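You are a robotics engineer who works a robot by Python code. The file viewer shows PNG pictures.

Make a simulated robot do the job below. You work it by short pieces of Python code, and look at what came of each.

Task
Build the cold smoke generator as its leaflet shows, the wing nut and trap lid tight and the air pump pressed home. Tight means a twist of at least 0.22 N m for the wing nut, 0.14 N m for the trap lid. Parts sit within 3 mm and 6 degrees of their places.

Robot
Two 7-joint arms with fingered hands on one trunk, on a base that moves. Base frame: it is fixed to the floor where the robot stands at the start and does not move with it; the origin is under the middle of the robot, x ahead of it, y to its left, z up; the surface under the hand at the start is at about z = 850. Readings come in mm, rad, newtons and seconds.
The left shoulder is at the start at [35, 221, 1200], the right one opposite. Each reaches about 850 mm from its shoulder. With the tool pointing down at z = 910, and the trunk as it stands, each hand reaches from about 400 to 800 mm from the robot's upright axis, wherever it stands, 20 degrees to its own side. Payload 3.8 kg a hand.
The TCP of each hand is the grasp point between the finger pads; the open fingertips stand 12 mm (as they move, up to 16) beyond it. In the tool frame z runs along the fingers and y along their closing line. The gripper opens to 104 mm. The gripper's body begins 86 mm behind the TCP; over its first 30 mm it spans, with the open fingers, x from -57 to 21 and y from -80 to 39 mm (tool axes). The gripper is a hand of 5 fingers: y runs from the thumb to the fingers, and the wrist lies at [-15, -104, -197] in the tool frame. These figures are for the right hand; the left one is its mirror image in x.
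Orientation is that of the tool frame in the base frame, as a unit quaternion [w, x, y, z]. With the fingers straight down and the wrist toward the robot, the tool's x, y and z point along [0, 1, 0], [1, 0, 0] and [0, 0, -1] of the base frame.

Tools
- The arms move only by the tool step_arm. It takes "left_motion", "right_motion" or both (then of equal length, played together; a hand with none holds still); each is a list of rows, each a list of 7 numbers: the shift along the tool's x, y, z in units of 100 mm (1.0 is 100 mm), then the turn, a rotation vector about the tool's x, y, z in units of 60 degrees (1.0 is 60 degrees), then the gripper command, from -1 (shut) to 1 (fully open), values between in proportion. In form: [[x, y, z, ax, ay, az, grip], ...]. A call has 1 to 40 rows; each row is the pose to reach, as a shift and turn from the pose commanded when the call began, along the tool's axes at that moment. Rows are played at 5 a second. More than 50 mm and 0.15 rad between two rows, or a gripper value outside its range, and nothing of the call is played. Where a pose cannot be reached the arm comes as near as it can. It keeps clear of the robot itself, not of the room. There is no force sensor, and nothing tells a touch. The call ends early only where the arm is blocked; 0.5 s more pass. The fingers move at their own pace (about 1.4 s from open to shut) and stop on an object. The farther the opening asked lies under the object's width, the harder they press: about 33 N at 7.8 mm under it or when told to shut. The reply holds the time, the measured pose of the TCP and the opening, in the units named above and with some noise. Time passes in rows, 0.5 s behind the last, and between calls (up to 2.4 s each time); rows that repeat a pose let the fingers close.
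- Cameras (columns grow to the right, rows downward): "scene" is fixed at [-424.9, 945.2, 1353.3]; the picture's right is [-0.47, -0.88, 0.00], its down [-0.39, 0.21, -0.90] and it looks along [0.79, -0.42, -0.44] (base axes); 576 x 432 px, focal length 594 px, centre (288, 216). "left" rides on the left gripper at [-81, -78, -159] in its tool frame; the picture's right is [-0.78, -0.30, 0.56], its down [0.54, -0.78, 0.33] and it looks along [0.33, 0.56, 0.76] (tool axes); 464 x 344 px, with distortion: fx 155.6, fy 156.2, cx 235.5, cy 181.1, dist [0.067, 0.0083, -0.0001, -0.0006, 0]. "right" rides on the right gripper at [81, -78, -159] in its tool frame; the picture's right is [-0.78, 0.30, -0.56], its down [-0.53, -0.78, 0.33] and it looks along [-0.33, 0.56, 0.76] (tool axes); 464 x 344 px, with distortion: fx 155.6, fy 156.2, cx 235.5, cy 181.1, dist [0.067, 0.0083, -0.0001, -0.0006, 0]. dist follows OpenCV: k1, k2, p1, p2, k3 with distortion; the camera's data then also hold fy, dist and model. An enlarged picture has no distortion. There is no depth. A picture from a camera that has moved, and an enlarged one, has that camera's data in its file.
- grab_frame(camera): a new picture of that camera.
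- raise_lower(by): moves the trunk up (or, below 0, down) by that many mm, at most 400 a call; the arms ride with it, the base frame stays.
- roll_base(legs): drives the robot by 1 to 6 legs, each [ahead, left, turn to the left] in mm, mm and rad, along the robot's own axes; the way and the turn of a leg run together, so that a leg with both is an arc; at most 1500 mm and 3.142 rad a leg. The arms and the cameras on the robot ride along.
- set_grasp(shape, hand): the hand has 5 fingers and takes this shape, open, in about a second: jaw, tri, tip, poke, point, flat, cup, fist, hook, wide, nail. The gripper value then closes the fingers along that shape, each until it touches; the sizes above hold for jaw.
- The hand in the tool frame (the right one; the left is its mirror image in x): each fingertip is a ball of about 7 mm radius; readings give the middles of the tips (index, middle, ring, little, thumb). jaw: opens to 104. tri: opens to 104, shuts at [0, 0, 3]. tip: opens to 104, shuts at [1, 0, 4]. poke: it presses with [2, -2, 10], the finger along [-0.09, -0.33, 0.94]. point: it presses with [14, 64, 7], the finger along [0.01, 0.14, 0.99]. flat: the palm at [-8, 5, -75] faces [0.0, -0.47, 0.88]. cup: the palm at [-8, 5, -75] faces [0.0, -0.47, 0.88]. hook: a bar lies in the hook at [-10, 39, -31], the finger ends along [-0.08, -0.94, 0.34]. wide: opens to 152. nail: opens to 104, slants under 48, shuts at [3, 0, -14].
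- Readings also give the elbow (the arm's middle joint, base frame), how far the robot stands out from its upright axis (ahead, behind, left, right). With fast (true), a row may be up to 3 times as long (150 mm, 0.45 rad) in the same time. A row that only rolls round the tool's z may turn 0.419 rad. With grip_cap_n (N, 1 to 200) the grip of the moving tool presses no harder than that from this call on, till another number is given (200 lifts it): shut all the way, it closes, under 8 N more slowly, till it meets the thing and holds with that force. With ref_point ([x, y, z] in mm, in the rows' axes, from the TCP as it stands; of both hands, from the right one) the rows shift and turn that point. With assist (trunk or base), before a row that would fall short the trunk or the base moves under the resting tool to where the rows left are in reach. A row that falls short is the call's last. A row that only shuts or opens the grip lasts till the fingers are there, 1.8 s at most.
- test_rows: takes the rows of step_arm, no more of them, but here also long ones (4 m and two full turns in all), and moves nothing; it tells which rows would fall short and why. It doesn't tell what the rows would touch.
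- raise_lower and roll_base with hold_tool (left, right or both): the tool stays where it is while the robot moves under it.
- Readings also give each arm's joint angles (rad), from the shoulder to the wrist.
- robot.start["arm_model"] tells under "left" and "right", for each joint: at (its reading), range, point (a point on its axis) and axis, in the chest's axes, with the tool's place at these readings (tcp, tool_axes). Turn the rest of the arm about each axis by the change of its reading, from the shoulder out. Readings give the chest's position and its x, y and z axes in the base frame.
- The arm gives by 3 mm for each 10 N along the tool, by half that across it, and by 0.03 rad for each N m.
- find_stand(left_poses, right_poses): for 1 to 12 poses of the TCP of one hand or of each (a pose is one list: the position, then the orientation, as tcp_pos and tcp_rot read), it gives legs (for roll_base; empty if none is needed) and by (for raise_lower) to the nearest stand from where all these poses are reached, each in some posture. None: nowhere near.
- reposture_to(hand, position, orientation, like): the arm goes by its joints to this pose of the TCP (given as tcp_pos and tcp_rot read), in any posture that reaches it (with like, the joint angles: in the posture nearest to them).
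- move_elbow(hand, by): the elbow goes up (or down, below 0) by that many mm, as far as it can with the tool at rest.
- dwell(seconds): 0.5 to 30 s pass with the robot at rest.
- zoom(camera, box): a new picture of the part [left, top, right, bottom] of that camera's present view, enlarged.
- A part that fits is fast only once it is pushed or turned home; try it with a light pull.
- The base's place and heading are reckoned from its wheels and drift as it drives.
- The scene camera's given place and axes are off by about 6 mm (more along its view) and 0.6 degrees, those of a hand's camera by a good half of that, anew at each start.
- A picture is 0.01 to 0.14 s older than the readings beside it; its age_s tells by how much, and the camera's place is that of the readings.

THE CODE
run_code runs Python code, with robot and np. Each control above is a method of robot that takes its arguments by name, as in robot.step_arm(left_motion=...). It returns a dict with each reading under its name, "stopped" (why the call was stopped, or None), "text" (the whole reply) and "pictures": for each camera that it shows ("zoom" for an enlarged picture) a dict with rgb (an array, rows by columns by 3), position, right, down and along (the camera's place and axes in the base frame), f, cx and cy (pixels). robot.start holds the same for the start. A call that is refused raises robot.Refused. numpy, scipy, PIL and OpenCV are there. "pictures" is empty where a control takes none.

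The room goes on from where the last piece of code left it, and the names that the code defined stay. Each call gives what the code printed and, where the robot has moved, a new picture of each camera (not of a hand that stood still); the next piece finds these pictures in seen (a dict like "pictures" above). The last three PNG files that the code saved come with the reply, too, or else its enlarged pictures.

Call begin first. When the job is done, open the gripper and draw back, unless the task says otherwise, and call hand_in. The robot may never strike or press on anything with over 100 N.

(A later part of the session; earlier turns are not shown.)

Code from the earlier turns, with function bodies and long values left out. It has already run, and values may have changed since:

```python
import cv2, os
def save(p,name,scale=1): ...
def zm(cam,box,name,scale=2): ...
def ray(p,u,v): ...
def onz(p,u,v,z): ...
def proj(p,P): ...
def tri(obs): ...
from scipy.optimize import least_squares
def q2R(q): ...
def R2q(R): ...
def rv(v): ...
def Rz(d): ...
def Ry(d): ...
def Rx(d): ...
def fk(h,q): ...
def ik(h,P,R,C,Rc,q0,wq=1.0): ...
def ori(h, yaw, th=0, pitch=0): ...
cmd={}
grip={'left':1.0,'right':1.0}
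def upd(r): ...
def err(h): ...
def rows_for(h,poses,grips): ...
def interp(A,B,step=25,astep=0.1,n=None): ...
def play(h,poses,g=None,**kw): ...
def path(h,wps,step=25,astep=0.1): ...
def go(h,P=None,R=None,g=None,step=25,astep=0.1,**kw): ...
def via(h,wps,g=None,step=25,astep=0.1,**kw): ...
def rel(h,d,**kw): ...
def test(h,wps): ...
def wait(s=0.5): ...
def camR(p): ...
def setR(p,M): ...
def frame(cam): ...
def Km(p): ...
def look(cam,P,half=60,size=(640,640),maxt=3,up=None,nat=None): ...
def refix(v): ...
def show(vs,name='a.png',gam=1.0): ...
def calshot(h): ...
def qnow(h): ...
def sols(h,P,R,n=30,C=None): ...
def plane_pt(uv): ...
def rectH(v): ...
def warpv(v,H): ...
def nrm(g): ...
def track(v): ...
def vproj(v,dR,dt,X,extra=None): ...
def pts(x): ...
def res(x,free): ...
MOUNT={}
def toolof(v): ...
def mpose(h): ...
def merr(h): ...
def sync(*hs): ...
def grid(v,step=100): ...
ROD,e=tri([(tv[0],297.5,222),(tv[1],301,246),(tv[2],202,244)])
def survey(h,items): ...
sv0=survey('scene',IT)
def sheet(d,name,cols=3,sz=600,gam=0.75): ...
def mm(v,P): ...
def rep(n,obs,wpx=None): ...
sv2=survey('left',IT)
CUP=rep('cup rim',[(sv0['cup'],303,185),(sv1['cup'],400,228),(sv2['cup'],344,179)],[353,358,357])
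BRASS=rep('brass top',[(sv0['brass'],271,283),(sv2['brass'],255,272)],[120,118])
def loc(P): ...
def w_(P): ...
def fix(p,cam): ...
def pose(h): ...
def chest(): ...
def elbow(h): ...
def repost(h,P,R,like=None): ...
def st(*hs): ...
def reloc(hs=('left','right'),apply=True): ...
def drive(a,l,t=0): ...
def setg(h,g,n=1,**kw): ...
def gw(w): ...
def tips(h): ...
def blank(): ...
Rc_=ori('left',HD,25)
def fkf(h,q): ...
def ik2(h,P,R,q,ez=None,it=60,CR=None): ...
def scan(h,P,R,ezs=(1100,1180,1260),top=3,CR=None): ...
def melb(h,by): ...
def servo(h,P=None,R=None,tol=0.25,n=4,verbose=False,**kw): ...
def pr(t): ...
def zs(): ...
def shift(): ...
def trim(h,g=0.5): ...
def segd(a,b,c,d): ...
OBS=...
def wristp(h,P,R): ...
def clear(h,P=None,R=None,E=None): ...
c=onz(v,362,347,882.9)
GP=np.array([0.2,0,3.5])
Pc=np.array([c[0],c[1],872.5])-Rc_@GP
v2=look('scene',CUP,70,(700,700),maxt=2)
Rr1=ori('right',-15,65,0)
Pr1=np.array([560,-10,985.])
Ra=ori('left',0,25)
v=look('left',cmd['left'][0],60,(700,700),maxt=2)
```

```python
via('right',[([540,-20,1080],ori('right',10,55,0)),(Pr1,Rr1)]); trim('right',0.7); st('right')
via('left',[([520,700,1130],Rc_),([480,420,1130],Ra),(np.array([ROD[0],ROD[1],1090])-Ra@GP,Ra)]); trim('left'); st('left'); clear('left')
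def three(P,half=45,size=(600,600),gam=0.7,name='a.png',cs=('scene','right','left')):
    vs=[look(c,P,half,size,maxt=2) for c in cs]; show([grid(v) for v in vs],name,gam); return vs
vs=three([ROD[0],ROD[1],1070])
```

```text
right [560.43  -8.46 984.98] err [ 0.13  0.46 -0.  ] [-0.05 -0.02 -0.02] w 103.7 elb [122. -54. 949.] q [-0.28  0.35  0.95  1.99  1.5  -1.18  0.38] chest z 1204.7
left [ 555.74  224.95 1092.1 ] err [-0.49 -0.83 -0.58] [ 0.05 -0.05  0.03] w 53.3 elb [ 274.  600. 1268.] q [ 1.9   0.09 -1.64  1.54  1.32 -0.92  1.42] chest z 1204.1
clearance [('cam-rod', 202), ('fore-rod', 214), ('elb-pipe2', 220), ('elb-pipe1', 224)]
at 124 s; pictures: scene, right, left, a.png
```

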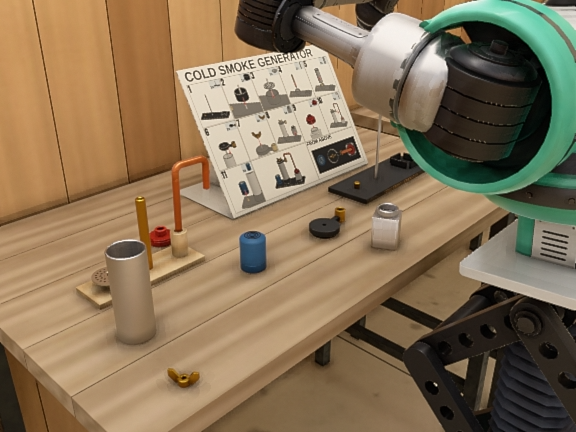

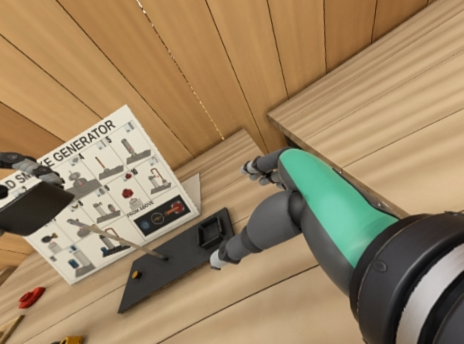

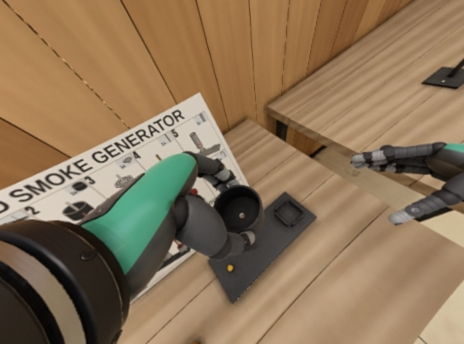

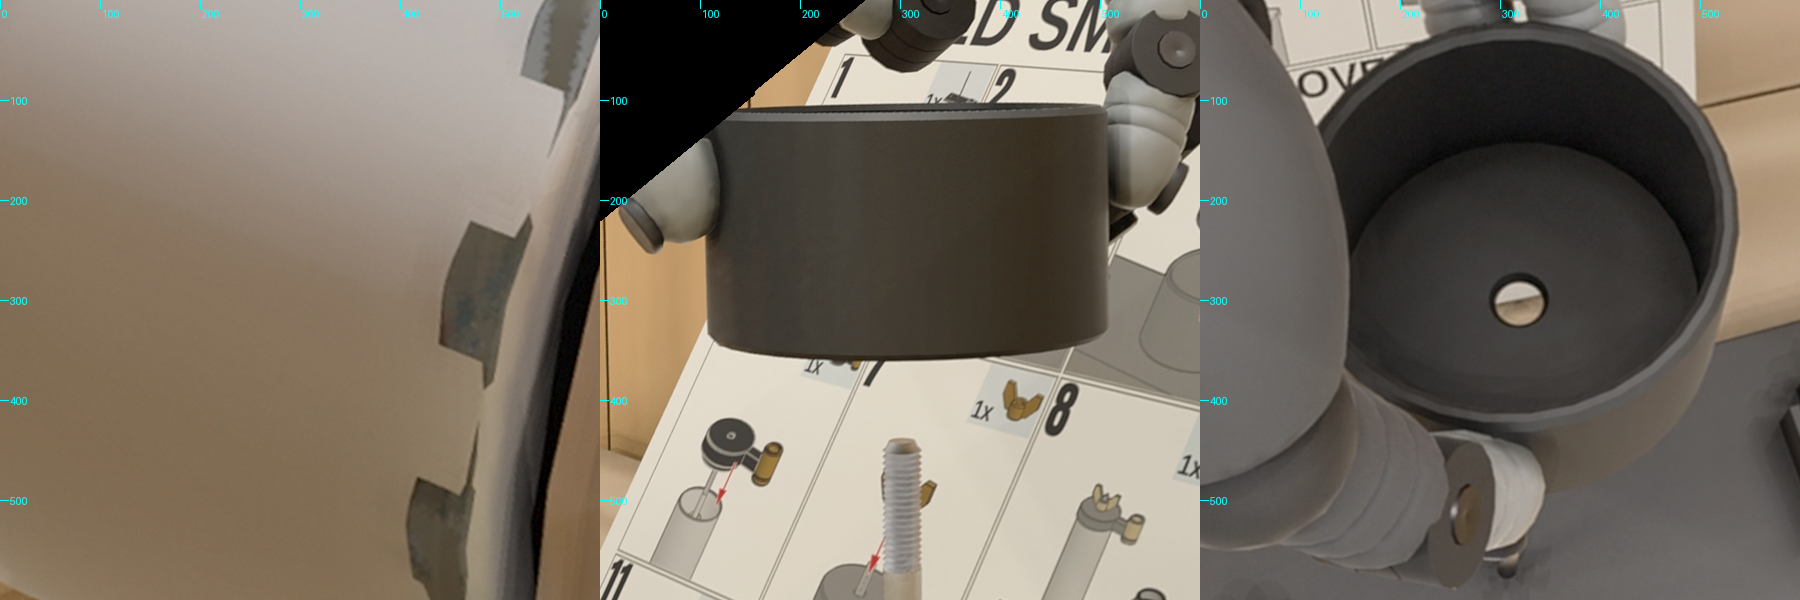

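```python
def xyof(obs):
    A=[];b=[]
    for v,u,w in obs:
        o,d=ray(v,u,w); n=np.array([-d[1],d[0]]); n/=np.linalg.norm(n); A.append(n); b.append(n@o[:2])
    return np.linalg.lstsq(np.array(A),np.array(b),rcond=None)[0]
h_=xyof([(vs[1],307.5,335),(vs[2],319,299)]); r_=xyof([(vs[1],302,445),(vs[2],308,568)]); print(h_,r_,tri([(vs[1],307.5,333),(vs[2],319,301)]))
d=r_-h_; rel('left',[d[0],d[1],-12],step=6); st('left')
vs=three([ROD[0],ROD[1],1055],35,(700,700),cs=('right','left'))
```

```text
[556.99 222.48] [556.3 223. ] (array([ 557.81,  222.74, 1065.62]), [0.75, 0.75])
left [ 554.64  226.96 1081.81] err [-0.9   0.66  1.14] [ 0.14 -0.05  0.06] w 53.5 elb [ 277.  603. 1265.] q [ 1.88  0.09 -1.65  1.55  1.29 -0.92  1.44] chest z 1204.1
at 126 s; pictures: scene, left, a.png
```

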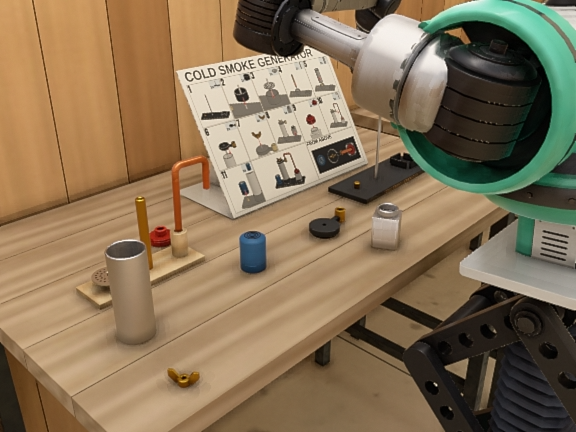

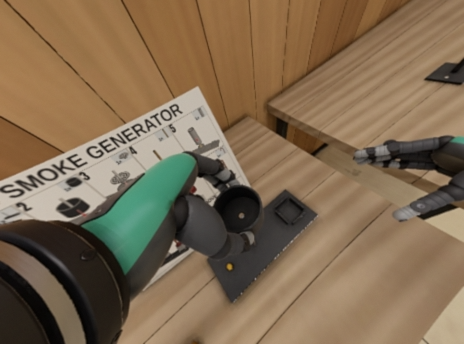

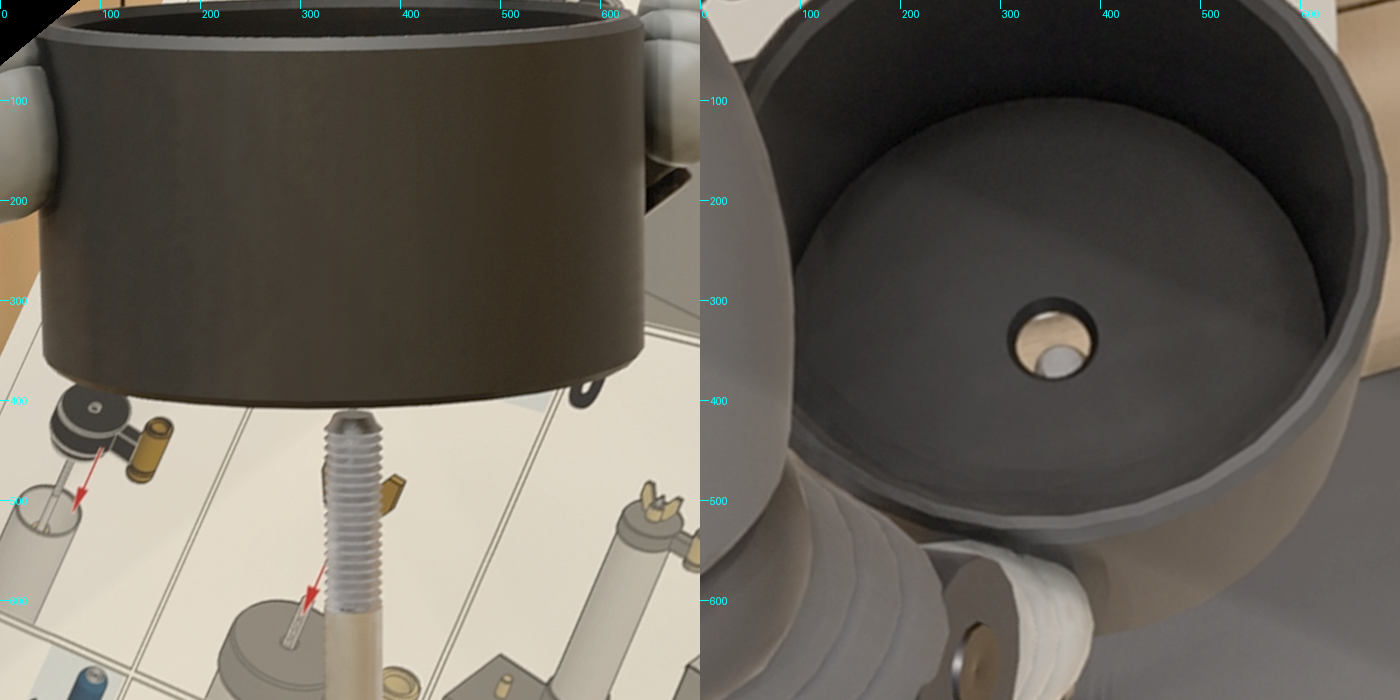

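```python
h_=xyof([(vs[0],343,370),(vs[1],352,338)]); r_=xyof([(vs[0],353,420),(vs[1],363,362)]); print(h_,r_)
d=(r_-h_)*0.8; rel('left',[d[0],d[1],-1],step=6); rel('left',[0,0,-8],step=2); st('left')
rel('left',[0,0,-22],step=5); st('left')
def hole_view(h,dz,half=35): 
    P=cmd[h][0]; return look(h,[ROD[0],ROD[1],P[2]+dz],half,(600,600),maxt=2)
a=look('right',[ROD[0],ROD[1],1040],45,(600,600),maxt=2); b=hole_view('left',-24); show([grid(a),grid(b)],'a.png',0.7)
```

```text
[555.9  225.05] [556.61 223.99]
left [ 556.21  225.69 1071.8 ] err [0.1  0.25 0.12] [0.04 0.03 0.1 ] w 53.3 elb [ 276.  600. 1260.] q [ 1.87  0.09 -1.66  1.55  1.27 -0.9   1.44] chest z 1204.1
left [ 556.5   223.75 1050.76] err [ 0.4  -1.7   1.08] [0.07 0.06 0.  ] w 53.4 elb [ 277.  600. 1254.] q [ 1.83  0.08 -1.7   1.55  1.22 -0.87  1.48] chest z 1209.0
at 128 s; pictures: scene, left, a.png
```

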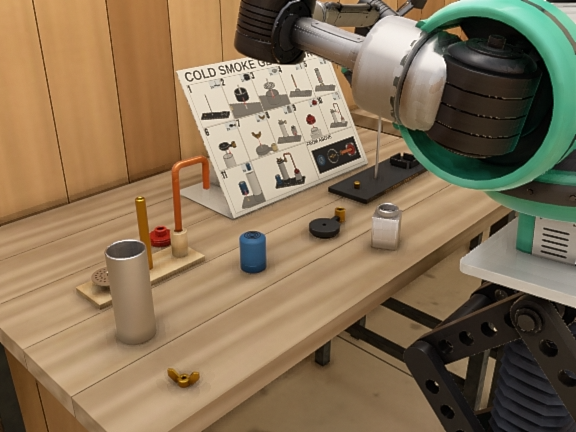

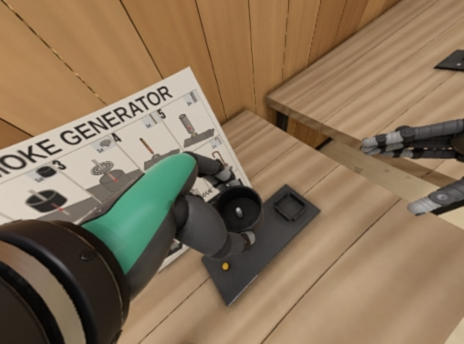

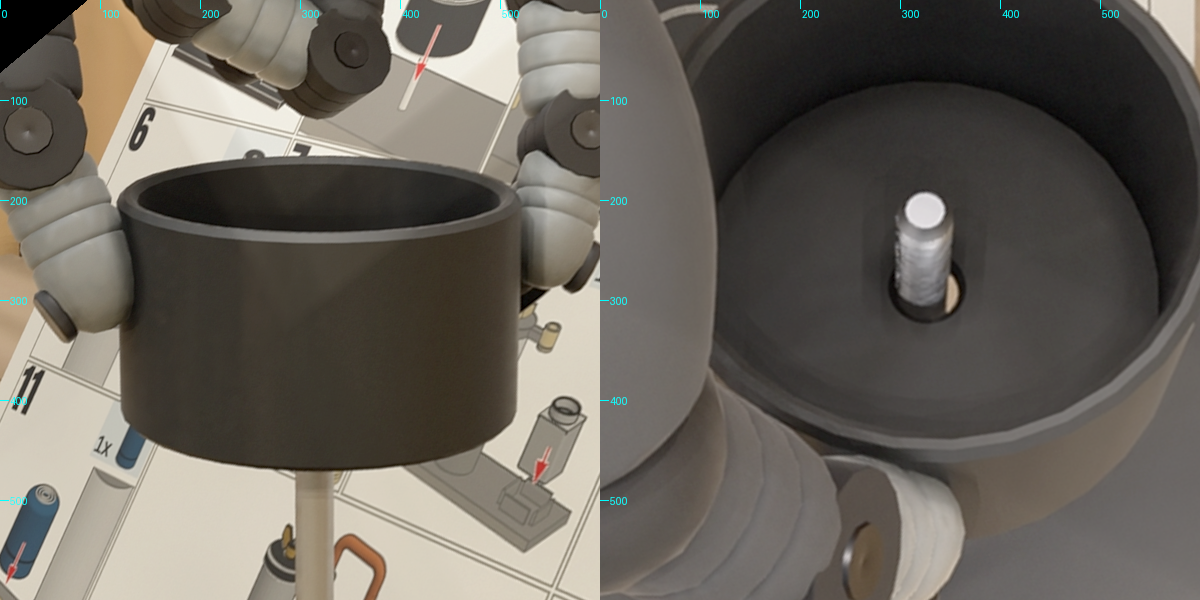

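```python
rel('left',[-0.4,0.5,-50],step=8); st('left'); b1=hole_view('left',-24)
rel('left',[0,0,-50],step=8); st('left'); b2=hole_view('left',-24); clear('left')
a=look('right',[ROD[0],ROD[1],1000],110,(600,600),maxt=2); show([grid(a),grid(b1),grid(b2)],'a.png',0.7)
```

```text
left [557.57 227.03 999.89] err [1.87 1.09 0.21] [0.07 0.04 0.05] w 53.3 elb [ 280.  599. 1230.] q [ 1.77  0.08 -1.76  1.56  1.12 -0.81  1.54] chest z 1204.0
left [556.72 225.53 949.56] err [ 1.02 -0.42 -0.12] [0.   0.05 0.06] w 53.3 elb [ 285.  594. 1202.] q [ 1.69  0.06 -1.82  1.53  1.   -0.75  1.6 ] chest z 1204.2
clearance [('cam-rod', 79), ('fore-rod', 116), ('elb-pipe2', 163), ('elb-pipe1', 170)]
at 132 s; pictures: scene, left, a.png
```

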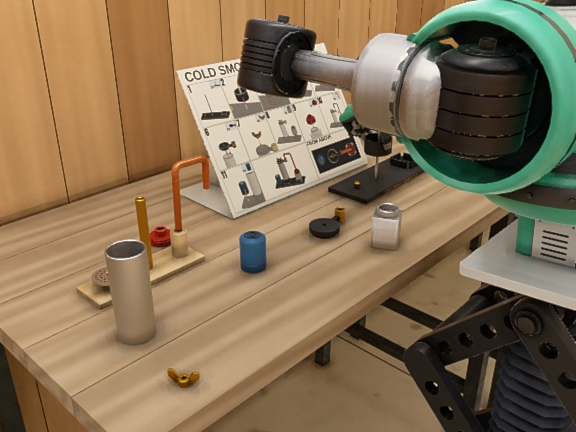

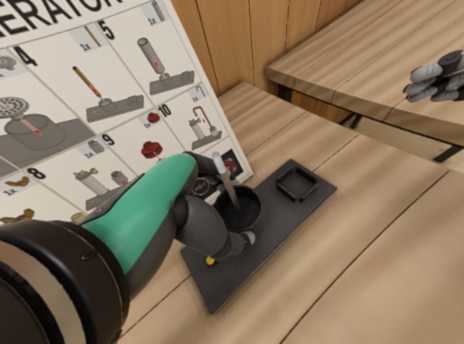

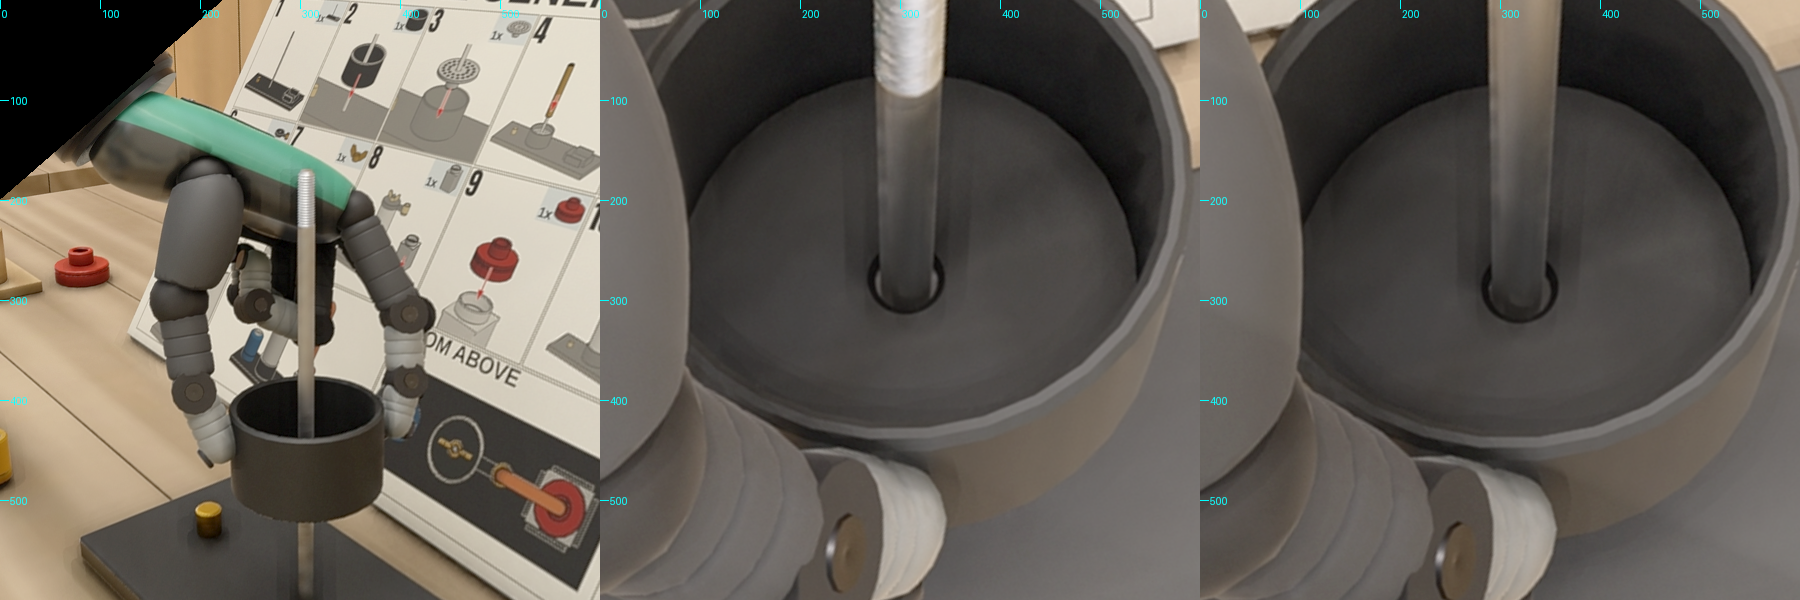

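```python
rel('left',[0,0,-52],step=8); st('left')
rel('left',[0,0,888.0-cmd['left'][0][2]],step=3); st('left')
a=look('right',[ROD[0],ROD[1],885],60,(600,600),maxt=2); a2=look('scene',[ROD[0],ROD[1],885],60,(600,600),maxt=2); b=hole_view('left',-24)
show([grid(a),grid(a2),grid(b)],'a.png',0.7)
```

```text
left [555.31 224.89 898.51] err [-0.4  -1.05  0.84] [0.06 0.09 0.06] w 53.3 elb [ 284.  589. 1171.] q [ 1.59  0.03 -1.88  1.47  0.88 -0.7   1.64] chest z 1206.2
left [557.11 225.35 889.61] err [ 1.4  -0.59  1.61] [ 0.03 -0.13 -0.05] w 53.3 elb [ 283.  589. 1169.] q [ 1.57  0.03 -1.88  1.45  0.86 -0.69  1.65] chest z 1206.2
at 135 s; pictures: scene, left, a.png
```

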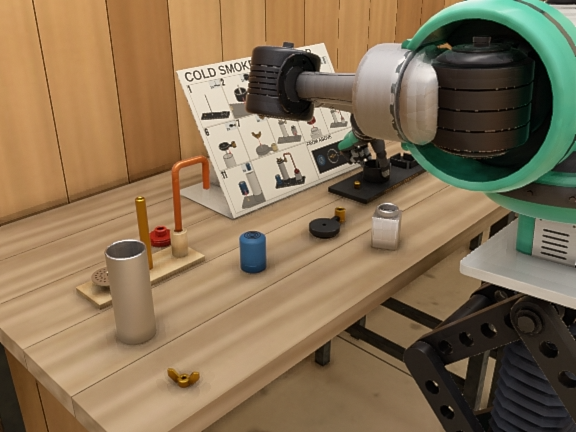

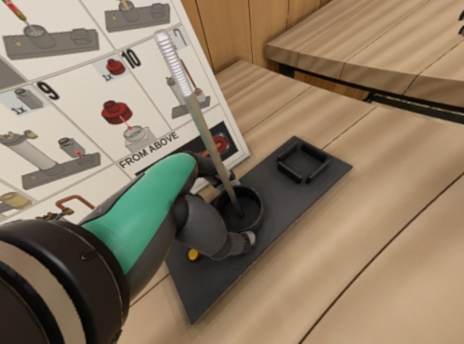

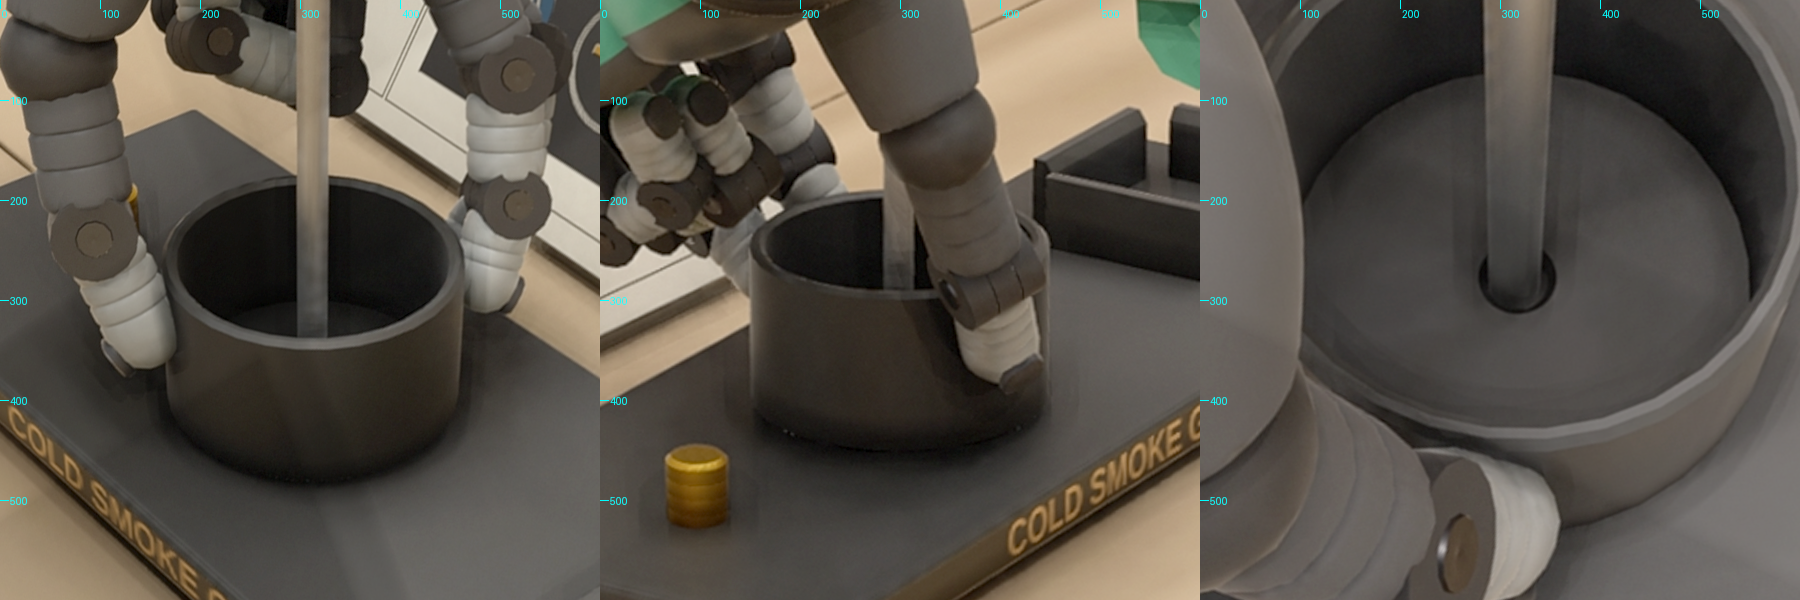

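```python
setg('left',gw(80),2); rel('left',[0,0,210],step=20); trim('left')
via('left',[([480,420,1130],Ra),([400,700,1130],Ra)])
r=upd(robot.set_grasp(shape='tip',hand='left')); grip['left']=1; print(tips('left'))
for w in (75,52,75): r=setg('left',gw(w)); print(r['left_gripper_width'],tips('left').tolist())
Pg=np.array([391.5,836,878.])
print(test('left',[([Pg[0],Pg[1],1130],Ra),(Pg,Ra)])); st('left'); scan('left',Pg,Ra,(1150,1250),2)
a=look('right',[ROD[0],ROD[1],885],60,(600,600),maxt=2); a2=look('scene',[ROD[0],ROD[1],885],60,(600,600),maxt=2); show([grid(a),grid(a2)],'a.png',0.7)
```

```text
[[ -0.7  57.2   1.3]
 [  9.4  -4.1 -42.1]
 [ 24.9  -7.3 -55.2]
 [ 35.9  -9.2 -61.7]
 [  0.5 -58.9   1.7]]
77.7 [[0.5, 44.1, 4.2], [7.8, -3.7, -47.5], [25.0, -6.7, -55.9], [37.2, -8.6, -62.0], [0.2, -45.1, 2.3]]
51.2 [[0.5, 31.9, 4.2], [7.8, -3.7, -47.5], [25.0, -6.6, -54.8], [35.4, -8.1, -62.4], [0.3, -34.0, 3.7]]
73.4 [[0.1, 45.0, 3.7], [7.8, -3.7, -47.5], [25.0, -6.6, -54.8], [35.4, -8.1, -62.4], [-0.1, -45.3, 3.3]]
every row is in reach
left fingertips at the last pose, as now bent (base frame): [[437.0, 837.0, 873.0], [388.0, 866.0, 916.0], [385.0, 884.0, 916.0], [384.0, 897.0, 918.0], [347.0, 837.0, 874.0]]
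left [ 400.75  700.5  1129.97] err [ 0.75  0.5  -0.03] [ 0.12 -0.07  0.15] w 73.4 elb [ -25.  799. 1220.] q [ 1.77  1.41 -1.42  1.84  1.97 -1.12  0.21] chest z 1209.3
  ez 1150 margin 0.62 [ 1.06  1.27 -1.26  1.27  2.24 -0.88 -0.59] [   5.  795. 1150.]
  ez 1150 margin 0.45 [ 1.06  1.27 -1.26  1.27 -0.9   0.88  2.55] [   5.  795. 1150.]
at 149 s; pictures: scene, left, a.png
```

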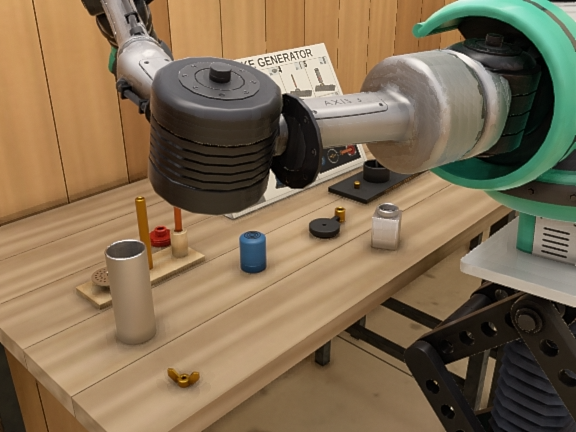

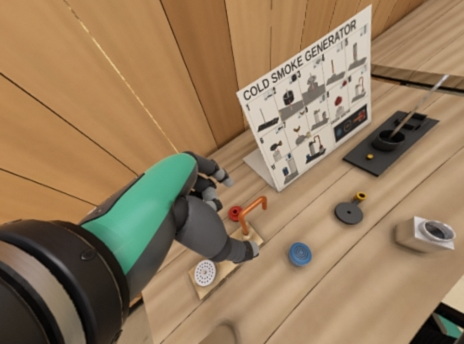

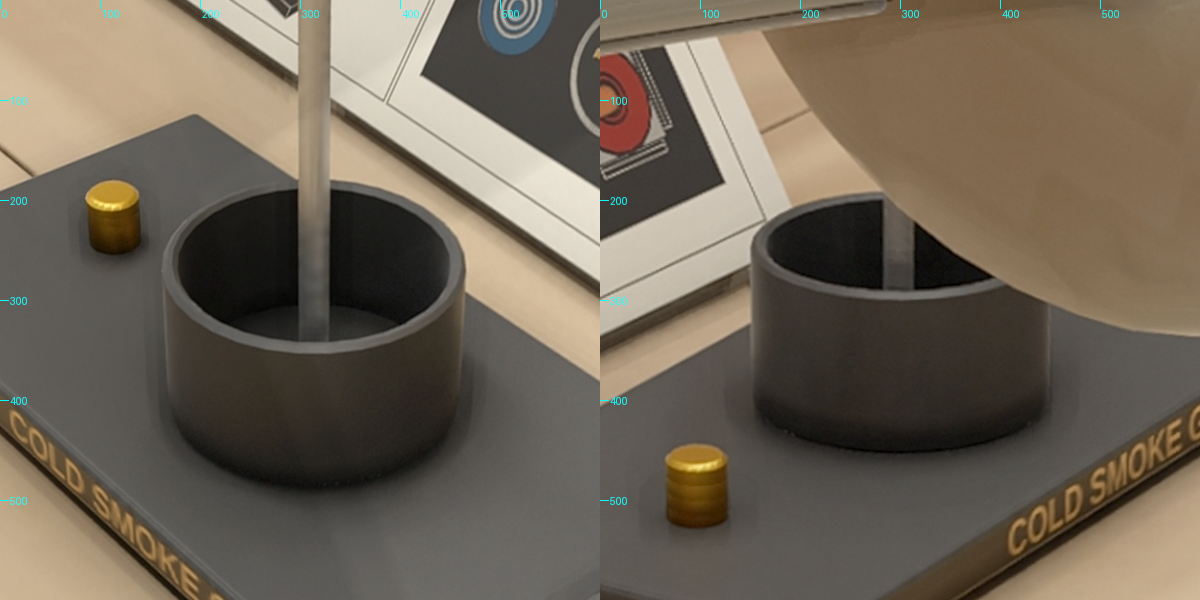

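```python
g1=look('left',Pg,40,(600,600),maxt=2); b1=look('left',BRASS,20,(600,600),maxt=2)
go('left',[Pg[0],Pg[1],1130],Ra); go('left',[Pg[0],Pg[1],1020],Ra,step=20); trim('left'); st('left'); clear('left'); clear('left',Pg+[0,0,2])
g2=look('left',Pg,40,(600,600),maxt=2); g3=look('right',Pg,40,(600,600),maxt=2)
show([grid(g1),grid(g2),grid(g3)],'a.png',0.8)
```

```text
left [ 392.24  838.21 1018.04] err [ 0.37  1.1  -0.98] [-0.07 -0.03  0.01] w 73.5 elb [ -12.  800. 1201.] q [ 1.52  1.38 -1.46  1.39  2.18 -1.08 -0.36] chest z 1210.8
clearance [('fore-barrel', 158), ('cam-barrel', 162), ('cam-brass', 205), ('cam-pipe1', 215)]
clearance [('cam-barrel', 32), ('fore-barrel', 56), ('cam-brass', 100), ('cam-pipe1', 142)]
Traceback (most recent call last):
  File "code41", line 4, in <module>
    g2=look('left',Pg,40,(600,600),maxt=2); g3=look('right',Pg,40,(600,600),maxt=2)
                                               ~~~~^^^^^^^^^^^^^^^^^^^^^^^^^^^^^^^^
  File "code9", line 25, in look
    if (hi-lo).min()<3: raise RuntimeError('not in view of '+cam)
                        ^^^^^^^^^^^^^^^^^^^^^^^^^^^^^^^^^^^^^^^^^
RuntimeError: not in view of right
at 155 s; pictures: scene, left, 657_zoom.png, 659_zoom.png, 665_zoom.png
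```

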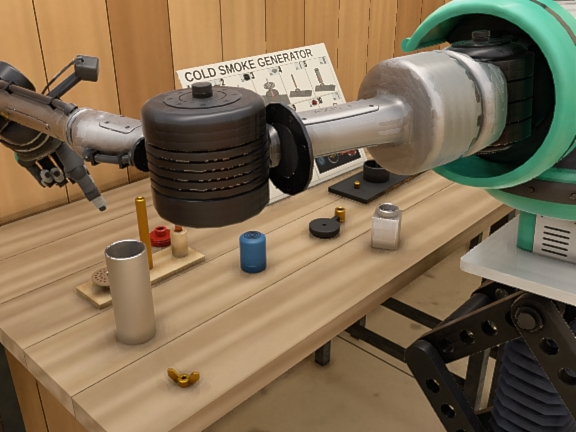

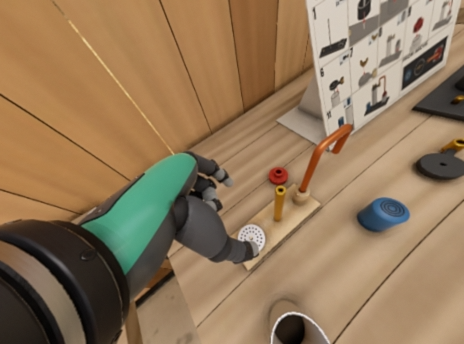

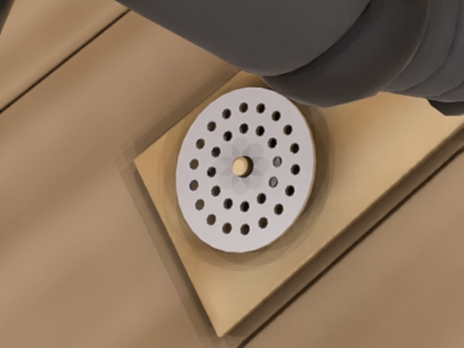

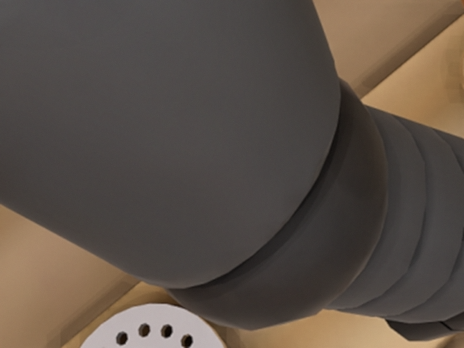

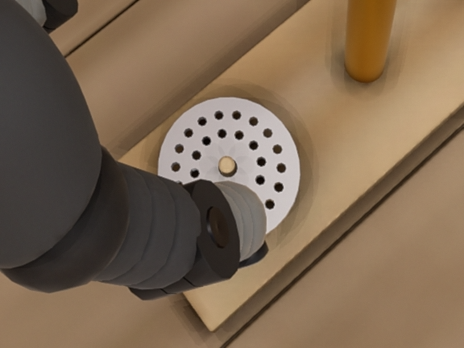

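```python
from scipy.ndimage import map_coordinates
def circ(x,ang):
    n=np.array([x[4],x[5],1.]); n/=np.linalg.norm(n); a=np.cross([0,1,0],n); a/=np.linalg.norm(a); b=np.cross(n,a)
    return np.array(x[:3])+x[3]*(np.outer(np.cos(ang),a)+np.outer(np.sin(ang),b))
def fitcirc(views,P,r,free=(0,1,2,3),wins=(2.5,1.2,0.7),tilt=(0,0),arcs=None,name=None,gam=0.7):
    x=np.array([*P,r,*tilt],float); free=list(free); ang0=np.radians(np.arange(0,360,4.))
    ims=[cv2.GaussianBlur(255*(v['rgb'].astype(np.float32)/255)**0.6,(0,0),1.2) for v in views]
    for w in wins:
        obs=[]
        for j,(v,im) in enumerate(zip(views,ims)):
            ang=ang0
            if arcs and arcs[j]:
                az=np.arctan2(*(v['position']-x[:3])[1::-1]); rel_=np.degrees((ang0-az+np.pi)%(2*np.pi)-np.pi); ang=ang0[(np.abs(rel_)>=arcs[j][0])&(np.abs(rel_)<=arcs[j][1])]
            uv=proj(v,circ(x,ang)); t=proj(v,circ(x,ang+.01))-uv; n=np.c_[t[:,1],-t[:,0]]; n/=np.linalg.norm(n,axis=1)[:,None]; k=mm(v,x[:3])
            s=np.arange(-w/k,w/k+.01,.25); Q=uv[:,None]+n[:,None]*s[None,:,None]-.5
            pr_=np.stack([map_coordinates(im[...,c],[Q[...,1],Q[...,0]],order=1,mode='nearest') for c in range(3)],-1); g=np.linalg.norm(np.gradient(pr_,axis=1),axis=2)
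            i=g.argmax(1); gm=g.max(1); ok=(i>1)&(i<len(s)-2)&(gm>0.25*np.percentile(gm,75))
            obs.append((v,ang[ok],(uv+n*s[i][:,None])[ok],n[ok],k))
        def f(y):
            z=x.copy(); z[free]=y; return np.concatenate([((proj(v,circ(z,a))-p)*n).sum(1)*k for v,a,p,n,k in obs])
        s_=least_squares(f,x[free],loss='cauchy',f_scale=w/6); x[free]=s_.x
    print('circle',x[:4],'tilt',np.degrees(x[4:]),'med res %.2f'%np.median(np.abs(s_.fun)),len(s_.fun))
    if name:
        out=[]
        for v,a,p,n,k in obs:
            im=grid(v)
            for q in proj(v,circ(x,ang0)): cv2.circle(im,(int(q[0]),int(q[1])),1,(255,0,0),-1)
            out.append(im)
        show(out,name,gam)
    return x
xg=fitcirc([g1,g2],[391.5,836.5,878],26.2,name='a.png')
fitcirc([g1,g2,sv2['grate'],sv0['grate']],xg[:3],26.2,arcs=[(80,180),(80,180),(80,180),(80,180)])
```

```text
circle [391.88 835.45 874.09  26.46] tilt [0. 0.] med res 0.06 127
circle [391.63 835.42 878.43  25.57] tilt [0. 0.] med res 0.16 120
at 155 s; pictures: a.png
```

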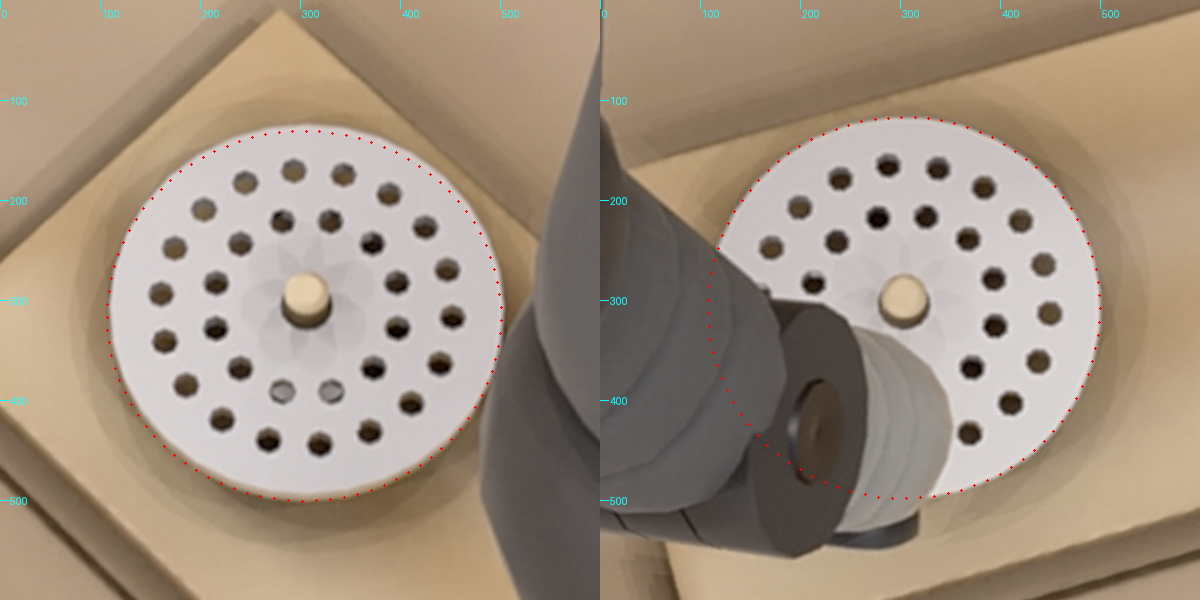

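```python
GPt=np.array([0.4,-0.5,4.0])
Pg=np.array([391.7,835.3,876.3])-Ra@GPt
go('left',Pg+[0,0,70],Ra,step=15); trim('left',.4)
go('left',Pg+[0,0,25],Ra,step=10); trim('left',.4); st('left'); clear('left')
a=look('scene',[330,830,950],130,(700,700),maxt=2); b=look('left',[391.7,835.3,878],70,(700,700),maxt=2); show([grid(a),grid(b)],'a.png',0.8)
```

```text
left [393.61 836.43 905.17] err [ 0.85 -0.12  0.04] [-0.08 -0.05  0.  ] w 73.5 elb [   7.  800. 1176.] q [ 1.35  1.31 -1.57  1.3   2.33 -0.87 -0.59] chest z 1210.4
clearance [('cam-barrel', 54), ('fore-barrel', 70), ('cam-brass', 115), ('cam-pipe1', 149)]
at 158 s; pictures: scene, left, a.png
```

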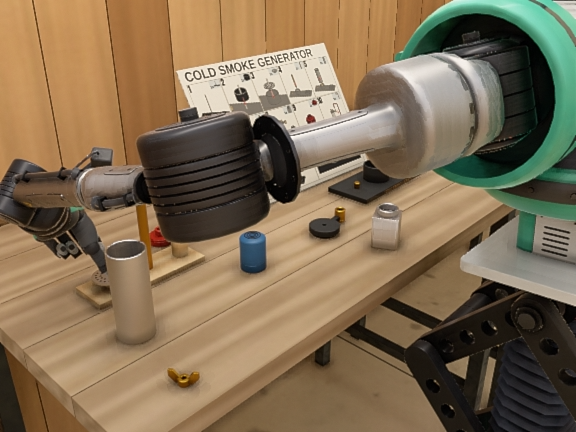

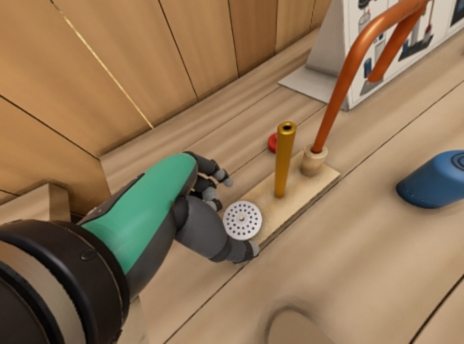

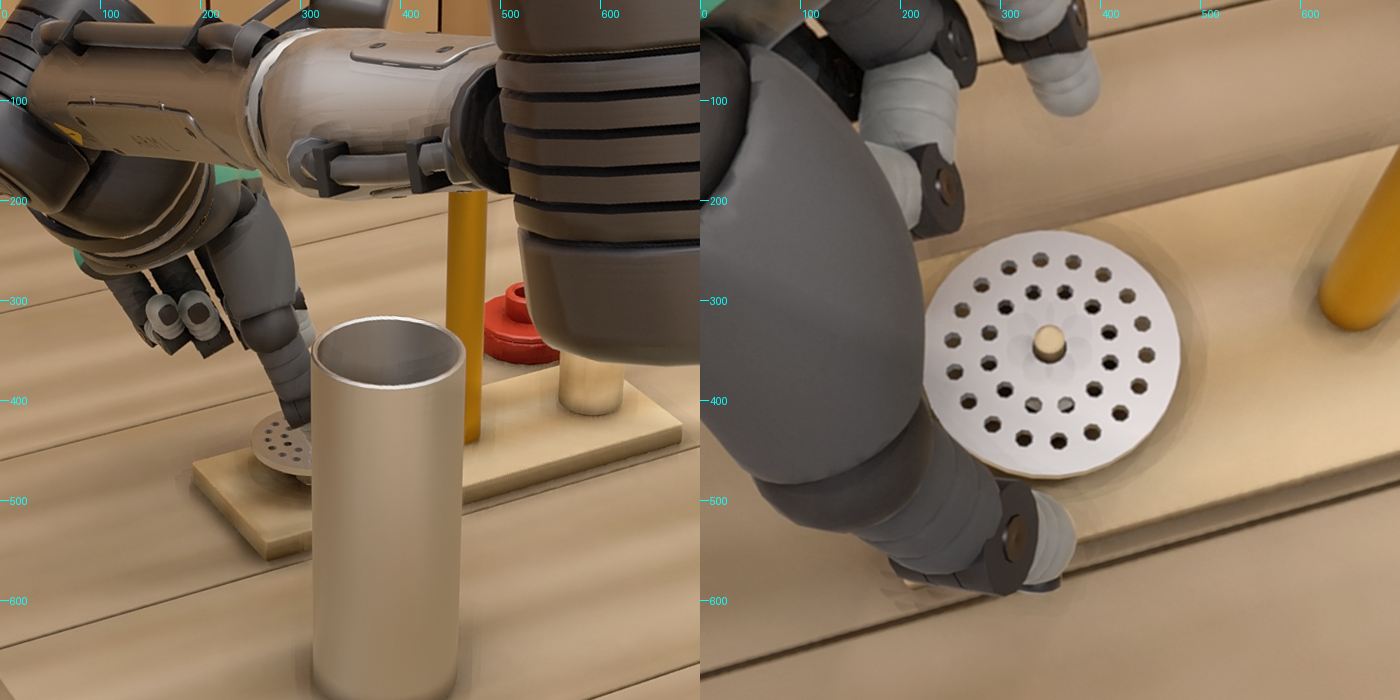

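```python
def tipsw(h,v=None):
    P,R=toolof(v) if v is not None and v['cam']==h else mpose(h); return tips(h)@R.T+P
print(proj(b,tipsw('left',b)[[0,4]]), onz(b,350,352,878))
go('left',Pg,Ra,step=6); st('left')
setg('left',gw(62)); setg('left',-1,2,grip_cap_n=6); st('left'); print(tips('left')[[0,4]],tipsw('left')[[0,4]])
a=look('scene',[380,835,885],60,(700,700),maxt=2); b=look('left',[391.7,835.3,878],55,(700,700),maxt=2); show([grid(a),grid(b)],'a.png',0.8)
```

```text
[[369.4   81.9 ]
 [333.01 544.3 ]] [391.27 835.27 878.  ]
left [390.91 835.84 879.16] err [-1.29 -0.79 -0.93] [-0.15 -0.08 -0.02] w 73.5 elb [  10.  795. 1167.] q [ 1.28  1.28 -1.56  1.26  2.37 -0.84 -0.65] chest z 1210.4
left [390.59 835.98 879.16] err [-1.61 -0.65 -0.94] [-0.1  -0.08 -0.02] w 46.5 elb [  10.  795. 1167.] q [ 1.28  1.28 -1.56  1.26  2.37 -0.84 -0.65] chest z 1210.4
[[  0.1  29.6   3.9]
 [ -0.3 -32.4   3. ]] [[420.19 834.4  875.62]
 [358.19 834.44 876.53]]
at 161 s; pictures: scene, left, a.png
```

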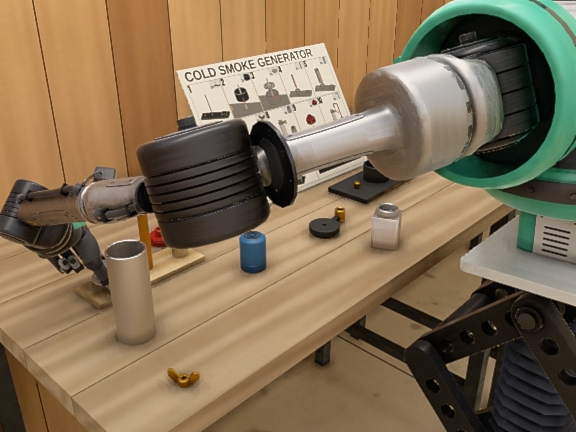

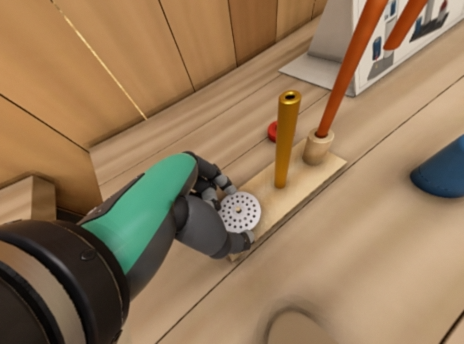

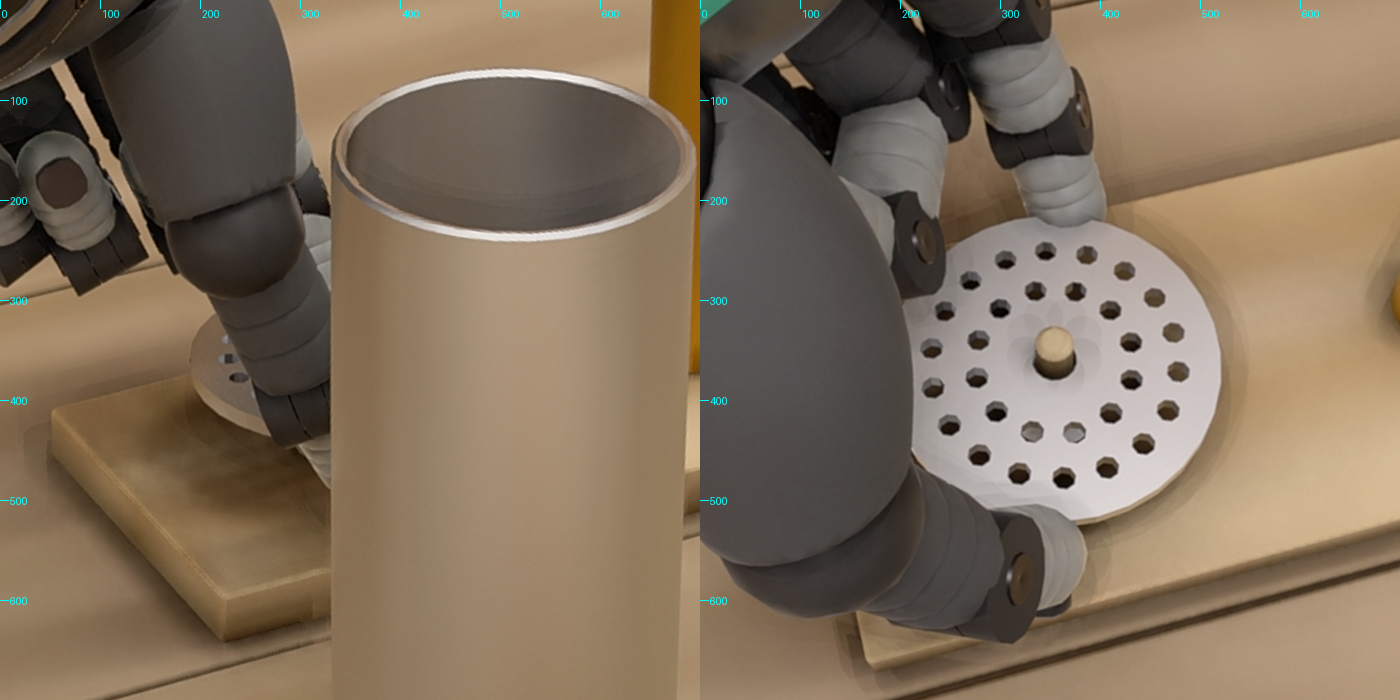

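```python
rel('left',[0.5,0,35],step=4); st('left'); print(tips('left')[[0,4]])
a=look('scene',[400,780,900],120,(700,700),maxt=2); b=look('left',cmd['left'][0],55,(700,700),maxt=2); show([grid(a),grid(b)],'a.png',0.8)
```

```text
left [392.54 836.01 914.25] err [-0.16 -0.61 -0.84] [-0.09  0.    0.04] w 44.8 elb [   3.  798. 1178.] q [ 1.34  1.32 -1.54  1.32  2.31 -0.88 -0.56] chest z 1210.4
[[  0.1  29.6   3.9]
 [ -0.3 -32.4   3. ]]
at 163 s; pictures: scene, left, a.png
```

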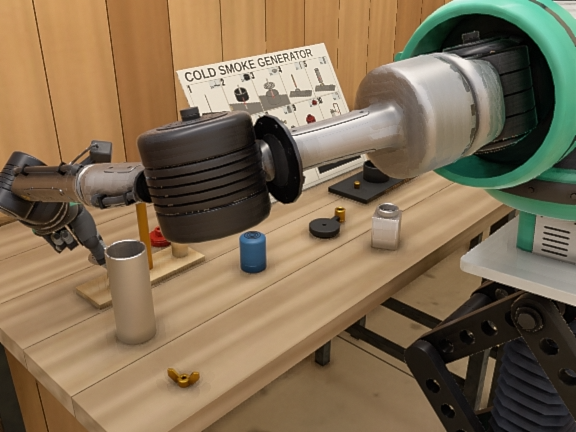

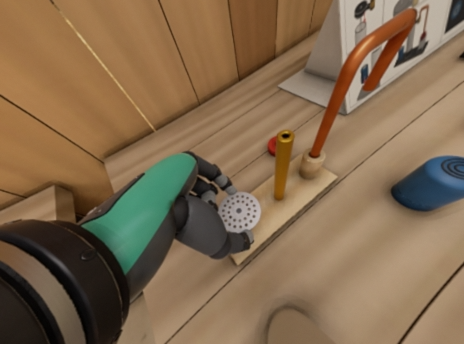

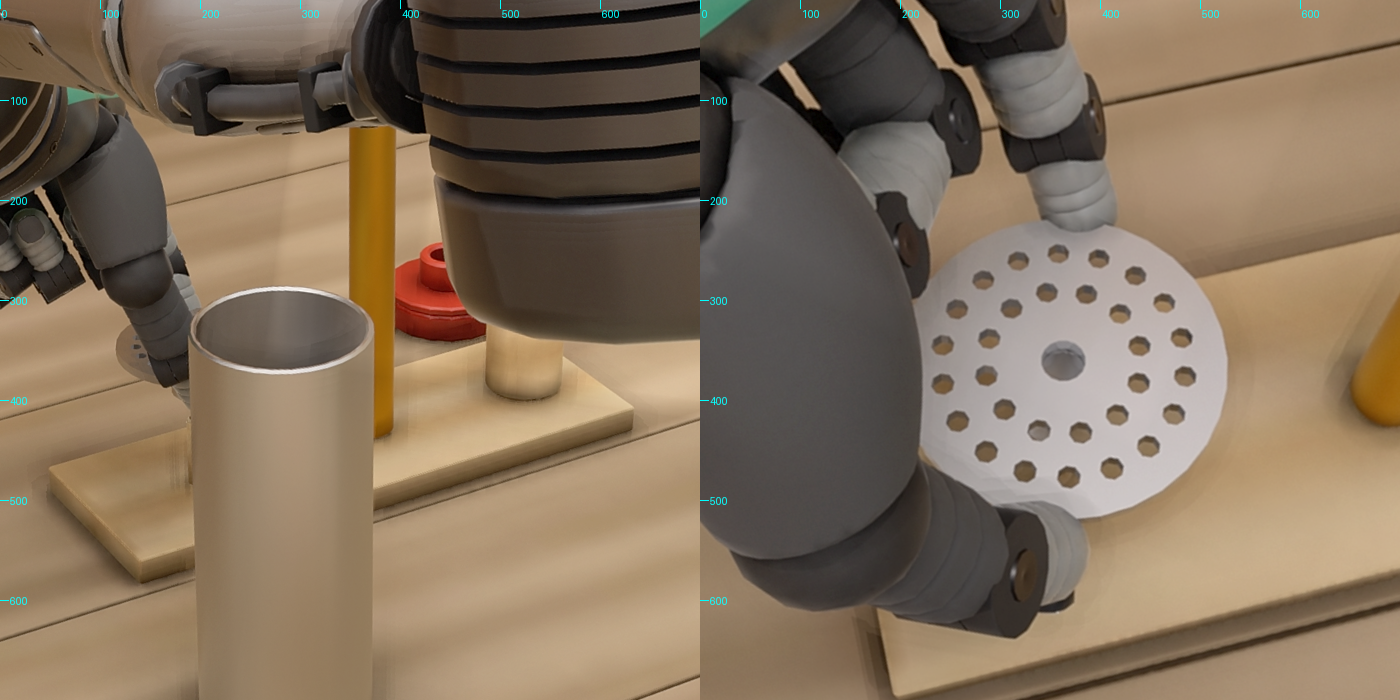

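```python
Pq=cmd['left'][0]+Ra@GPt
a=look('scene',Pq,45,(700,700),maxt=2)
x=fitcirc([b],onz(b,363,362,Pq[2]),26.1,free=(0,1,2,4,5),wins=(3,2,1.2,0.7),name='b.png'); print(x[:3]-Pq, tipsw('left',b)[[0,4]])
show(grid(a),'a.png',0.8)
```

```text
circle [392.15 834.49 912.56  26.1 ] tilt [ 0.91 -0.09] med res 0.05 59
[-0.05 -0.81  1.26] [[422.14 834.47 910.68]
 [360.14 834.45 911.67]]
at 163 s; pictures: b.png, a.png
```

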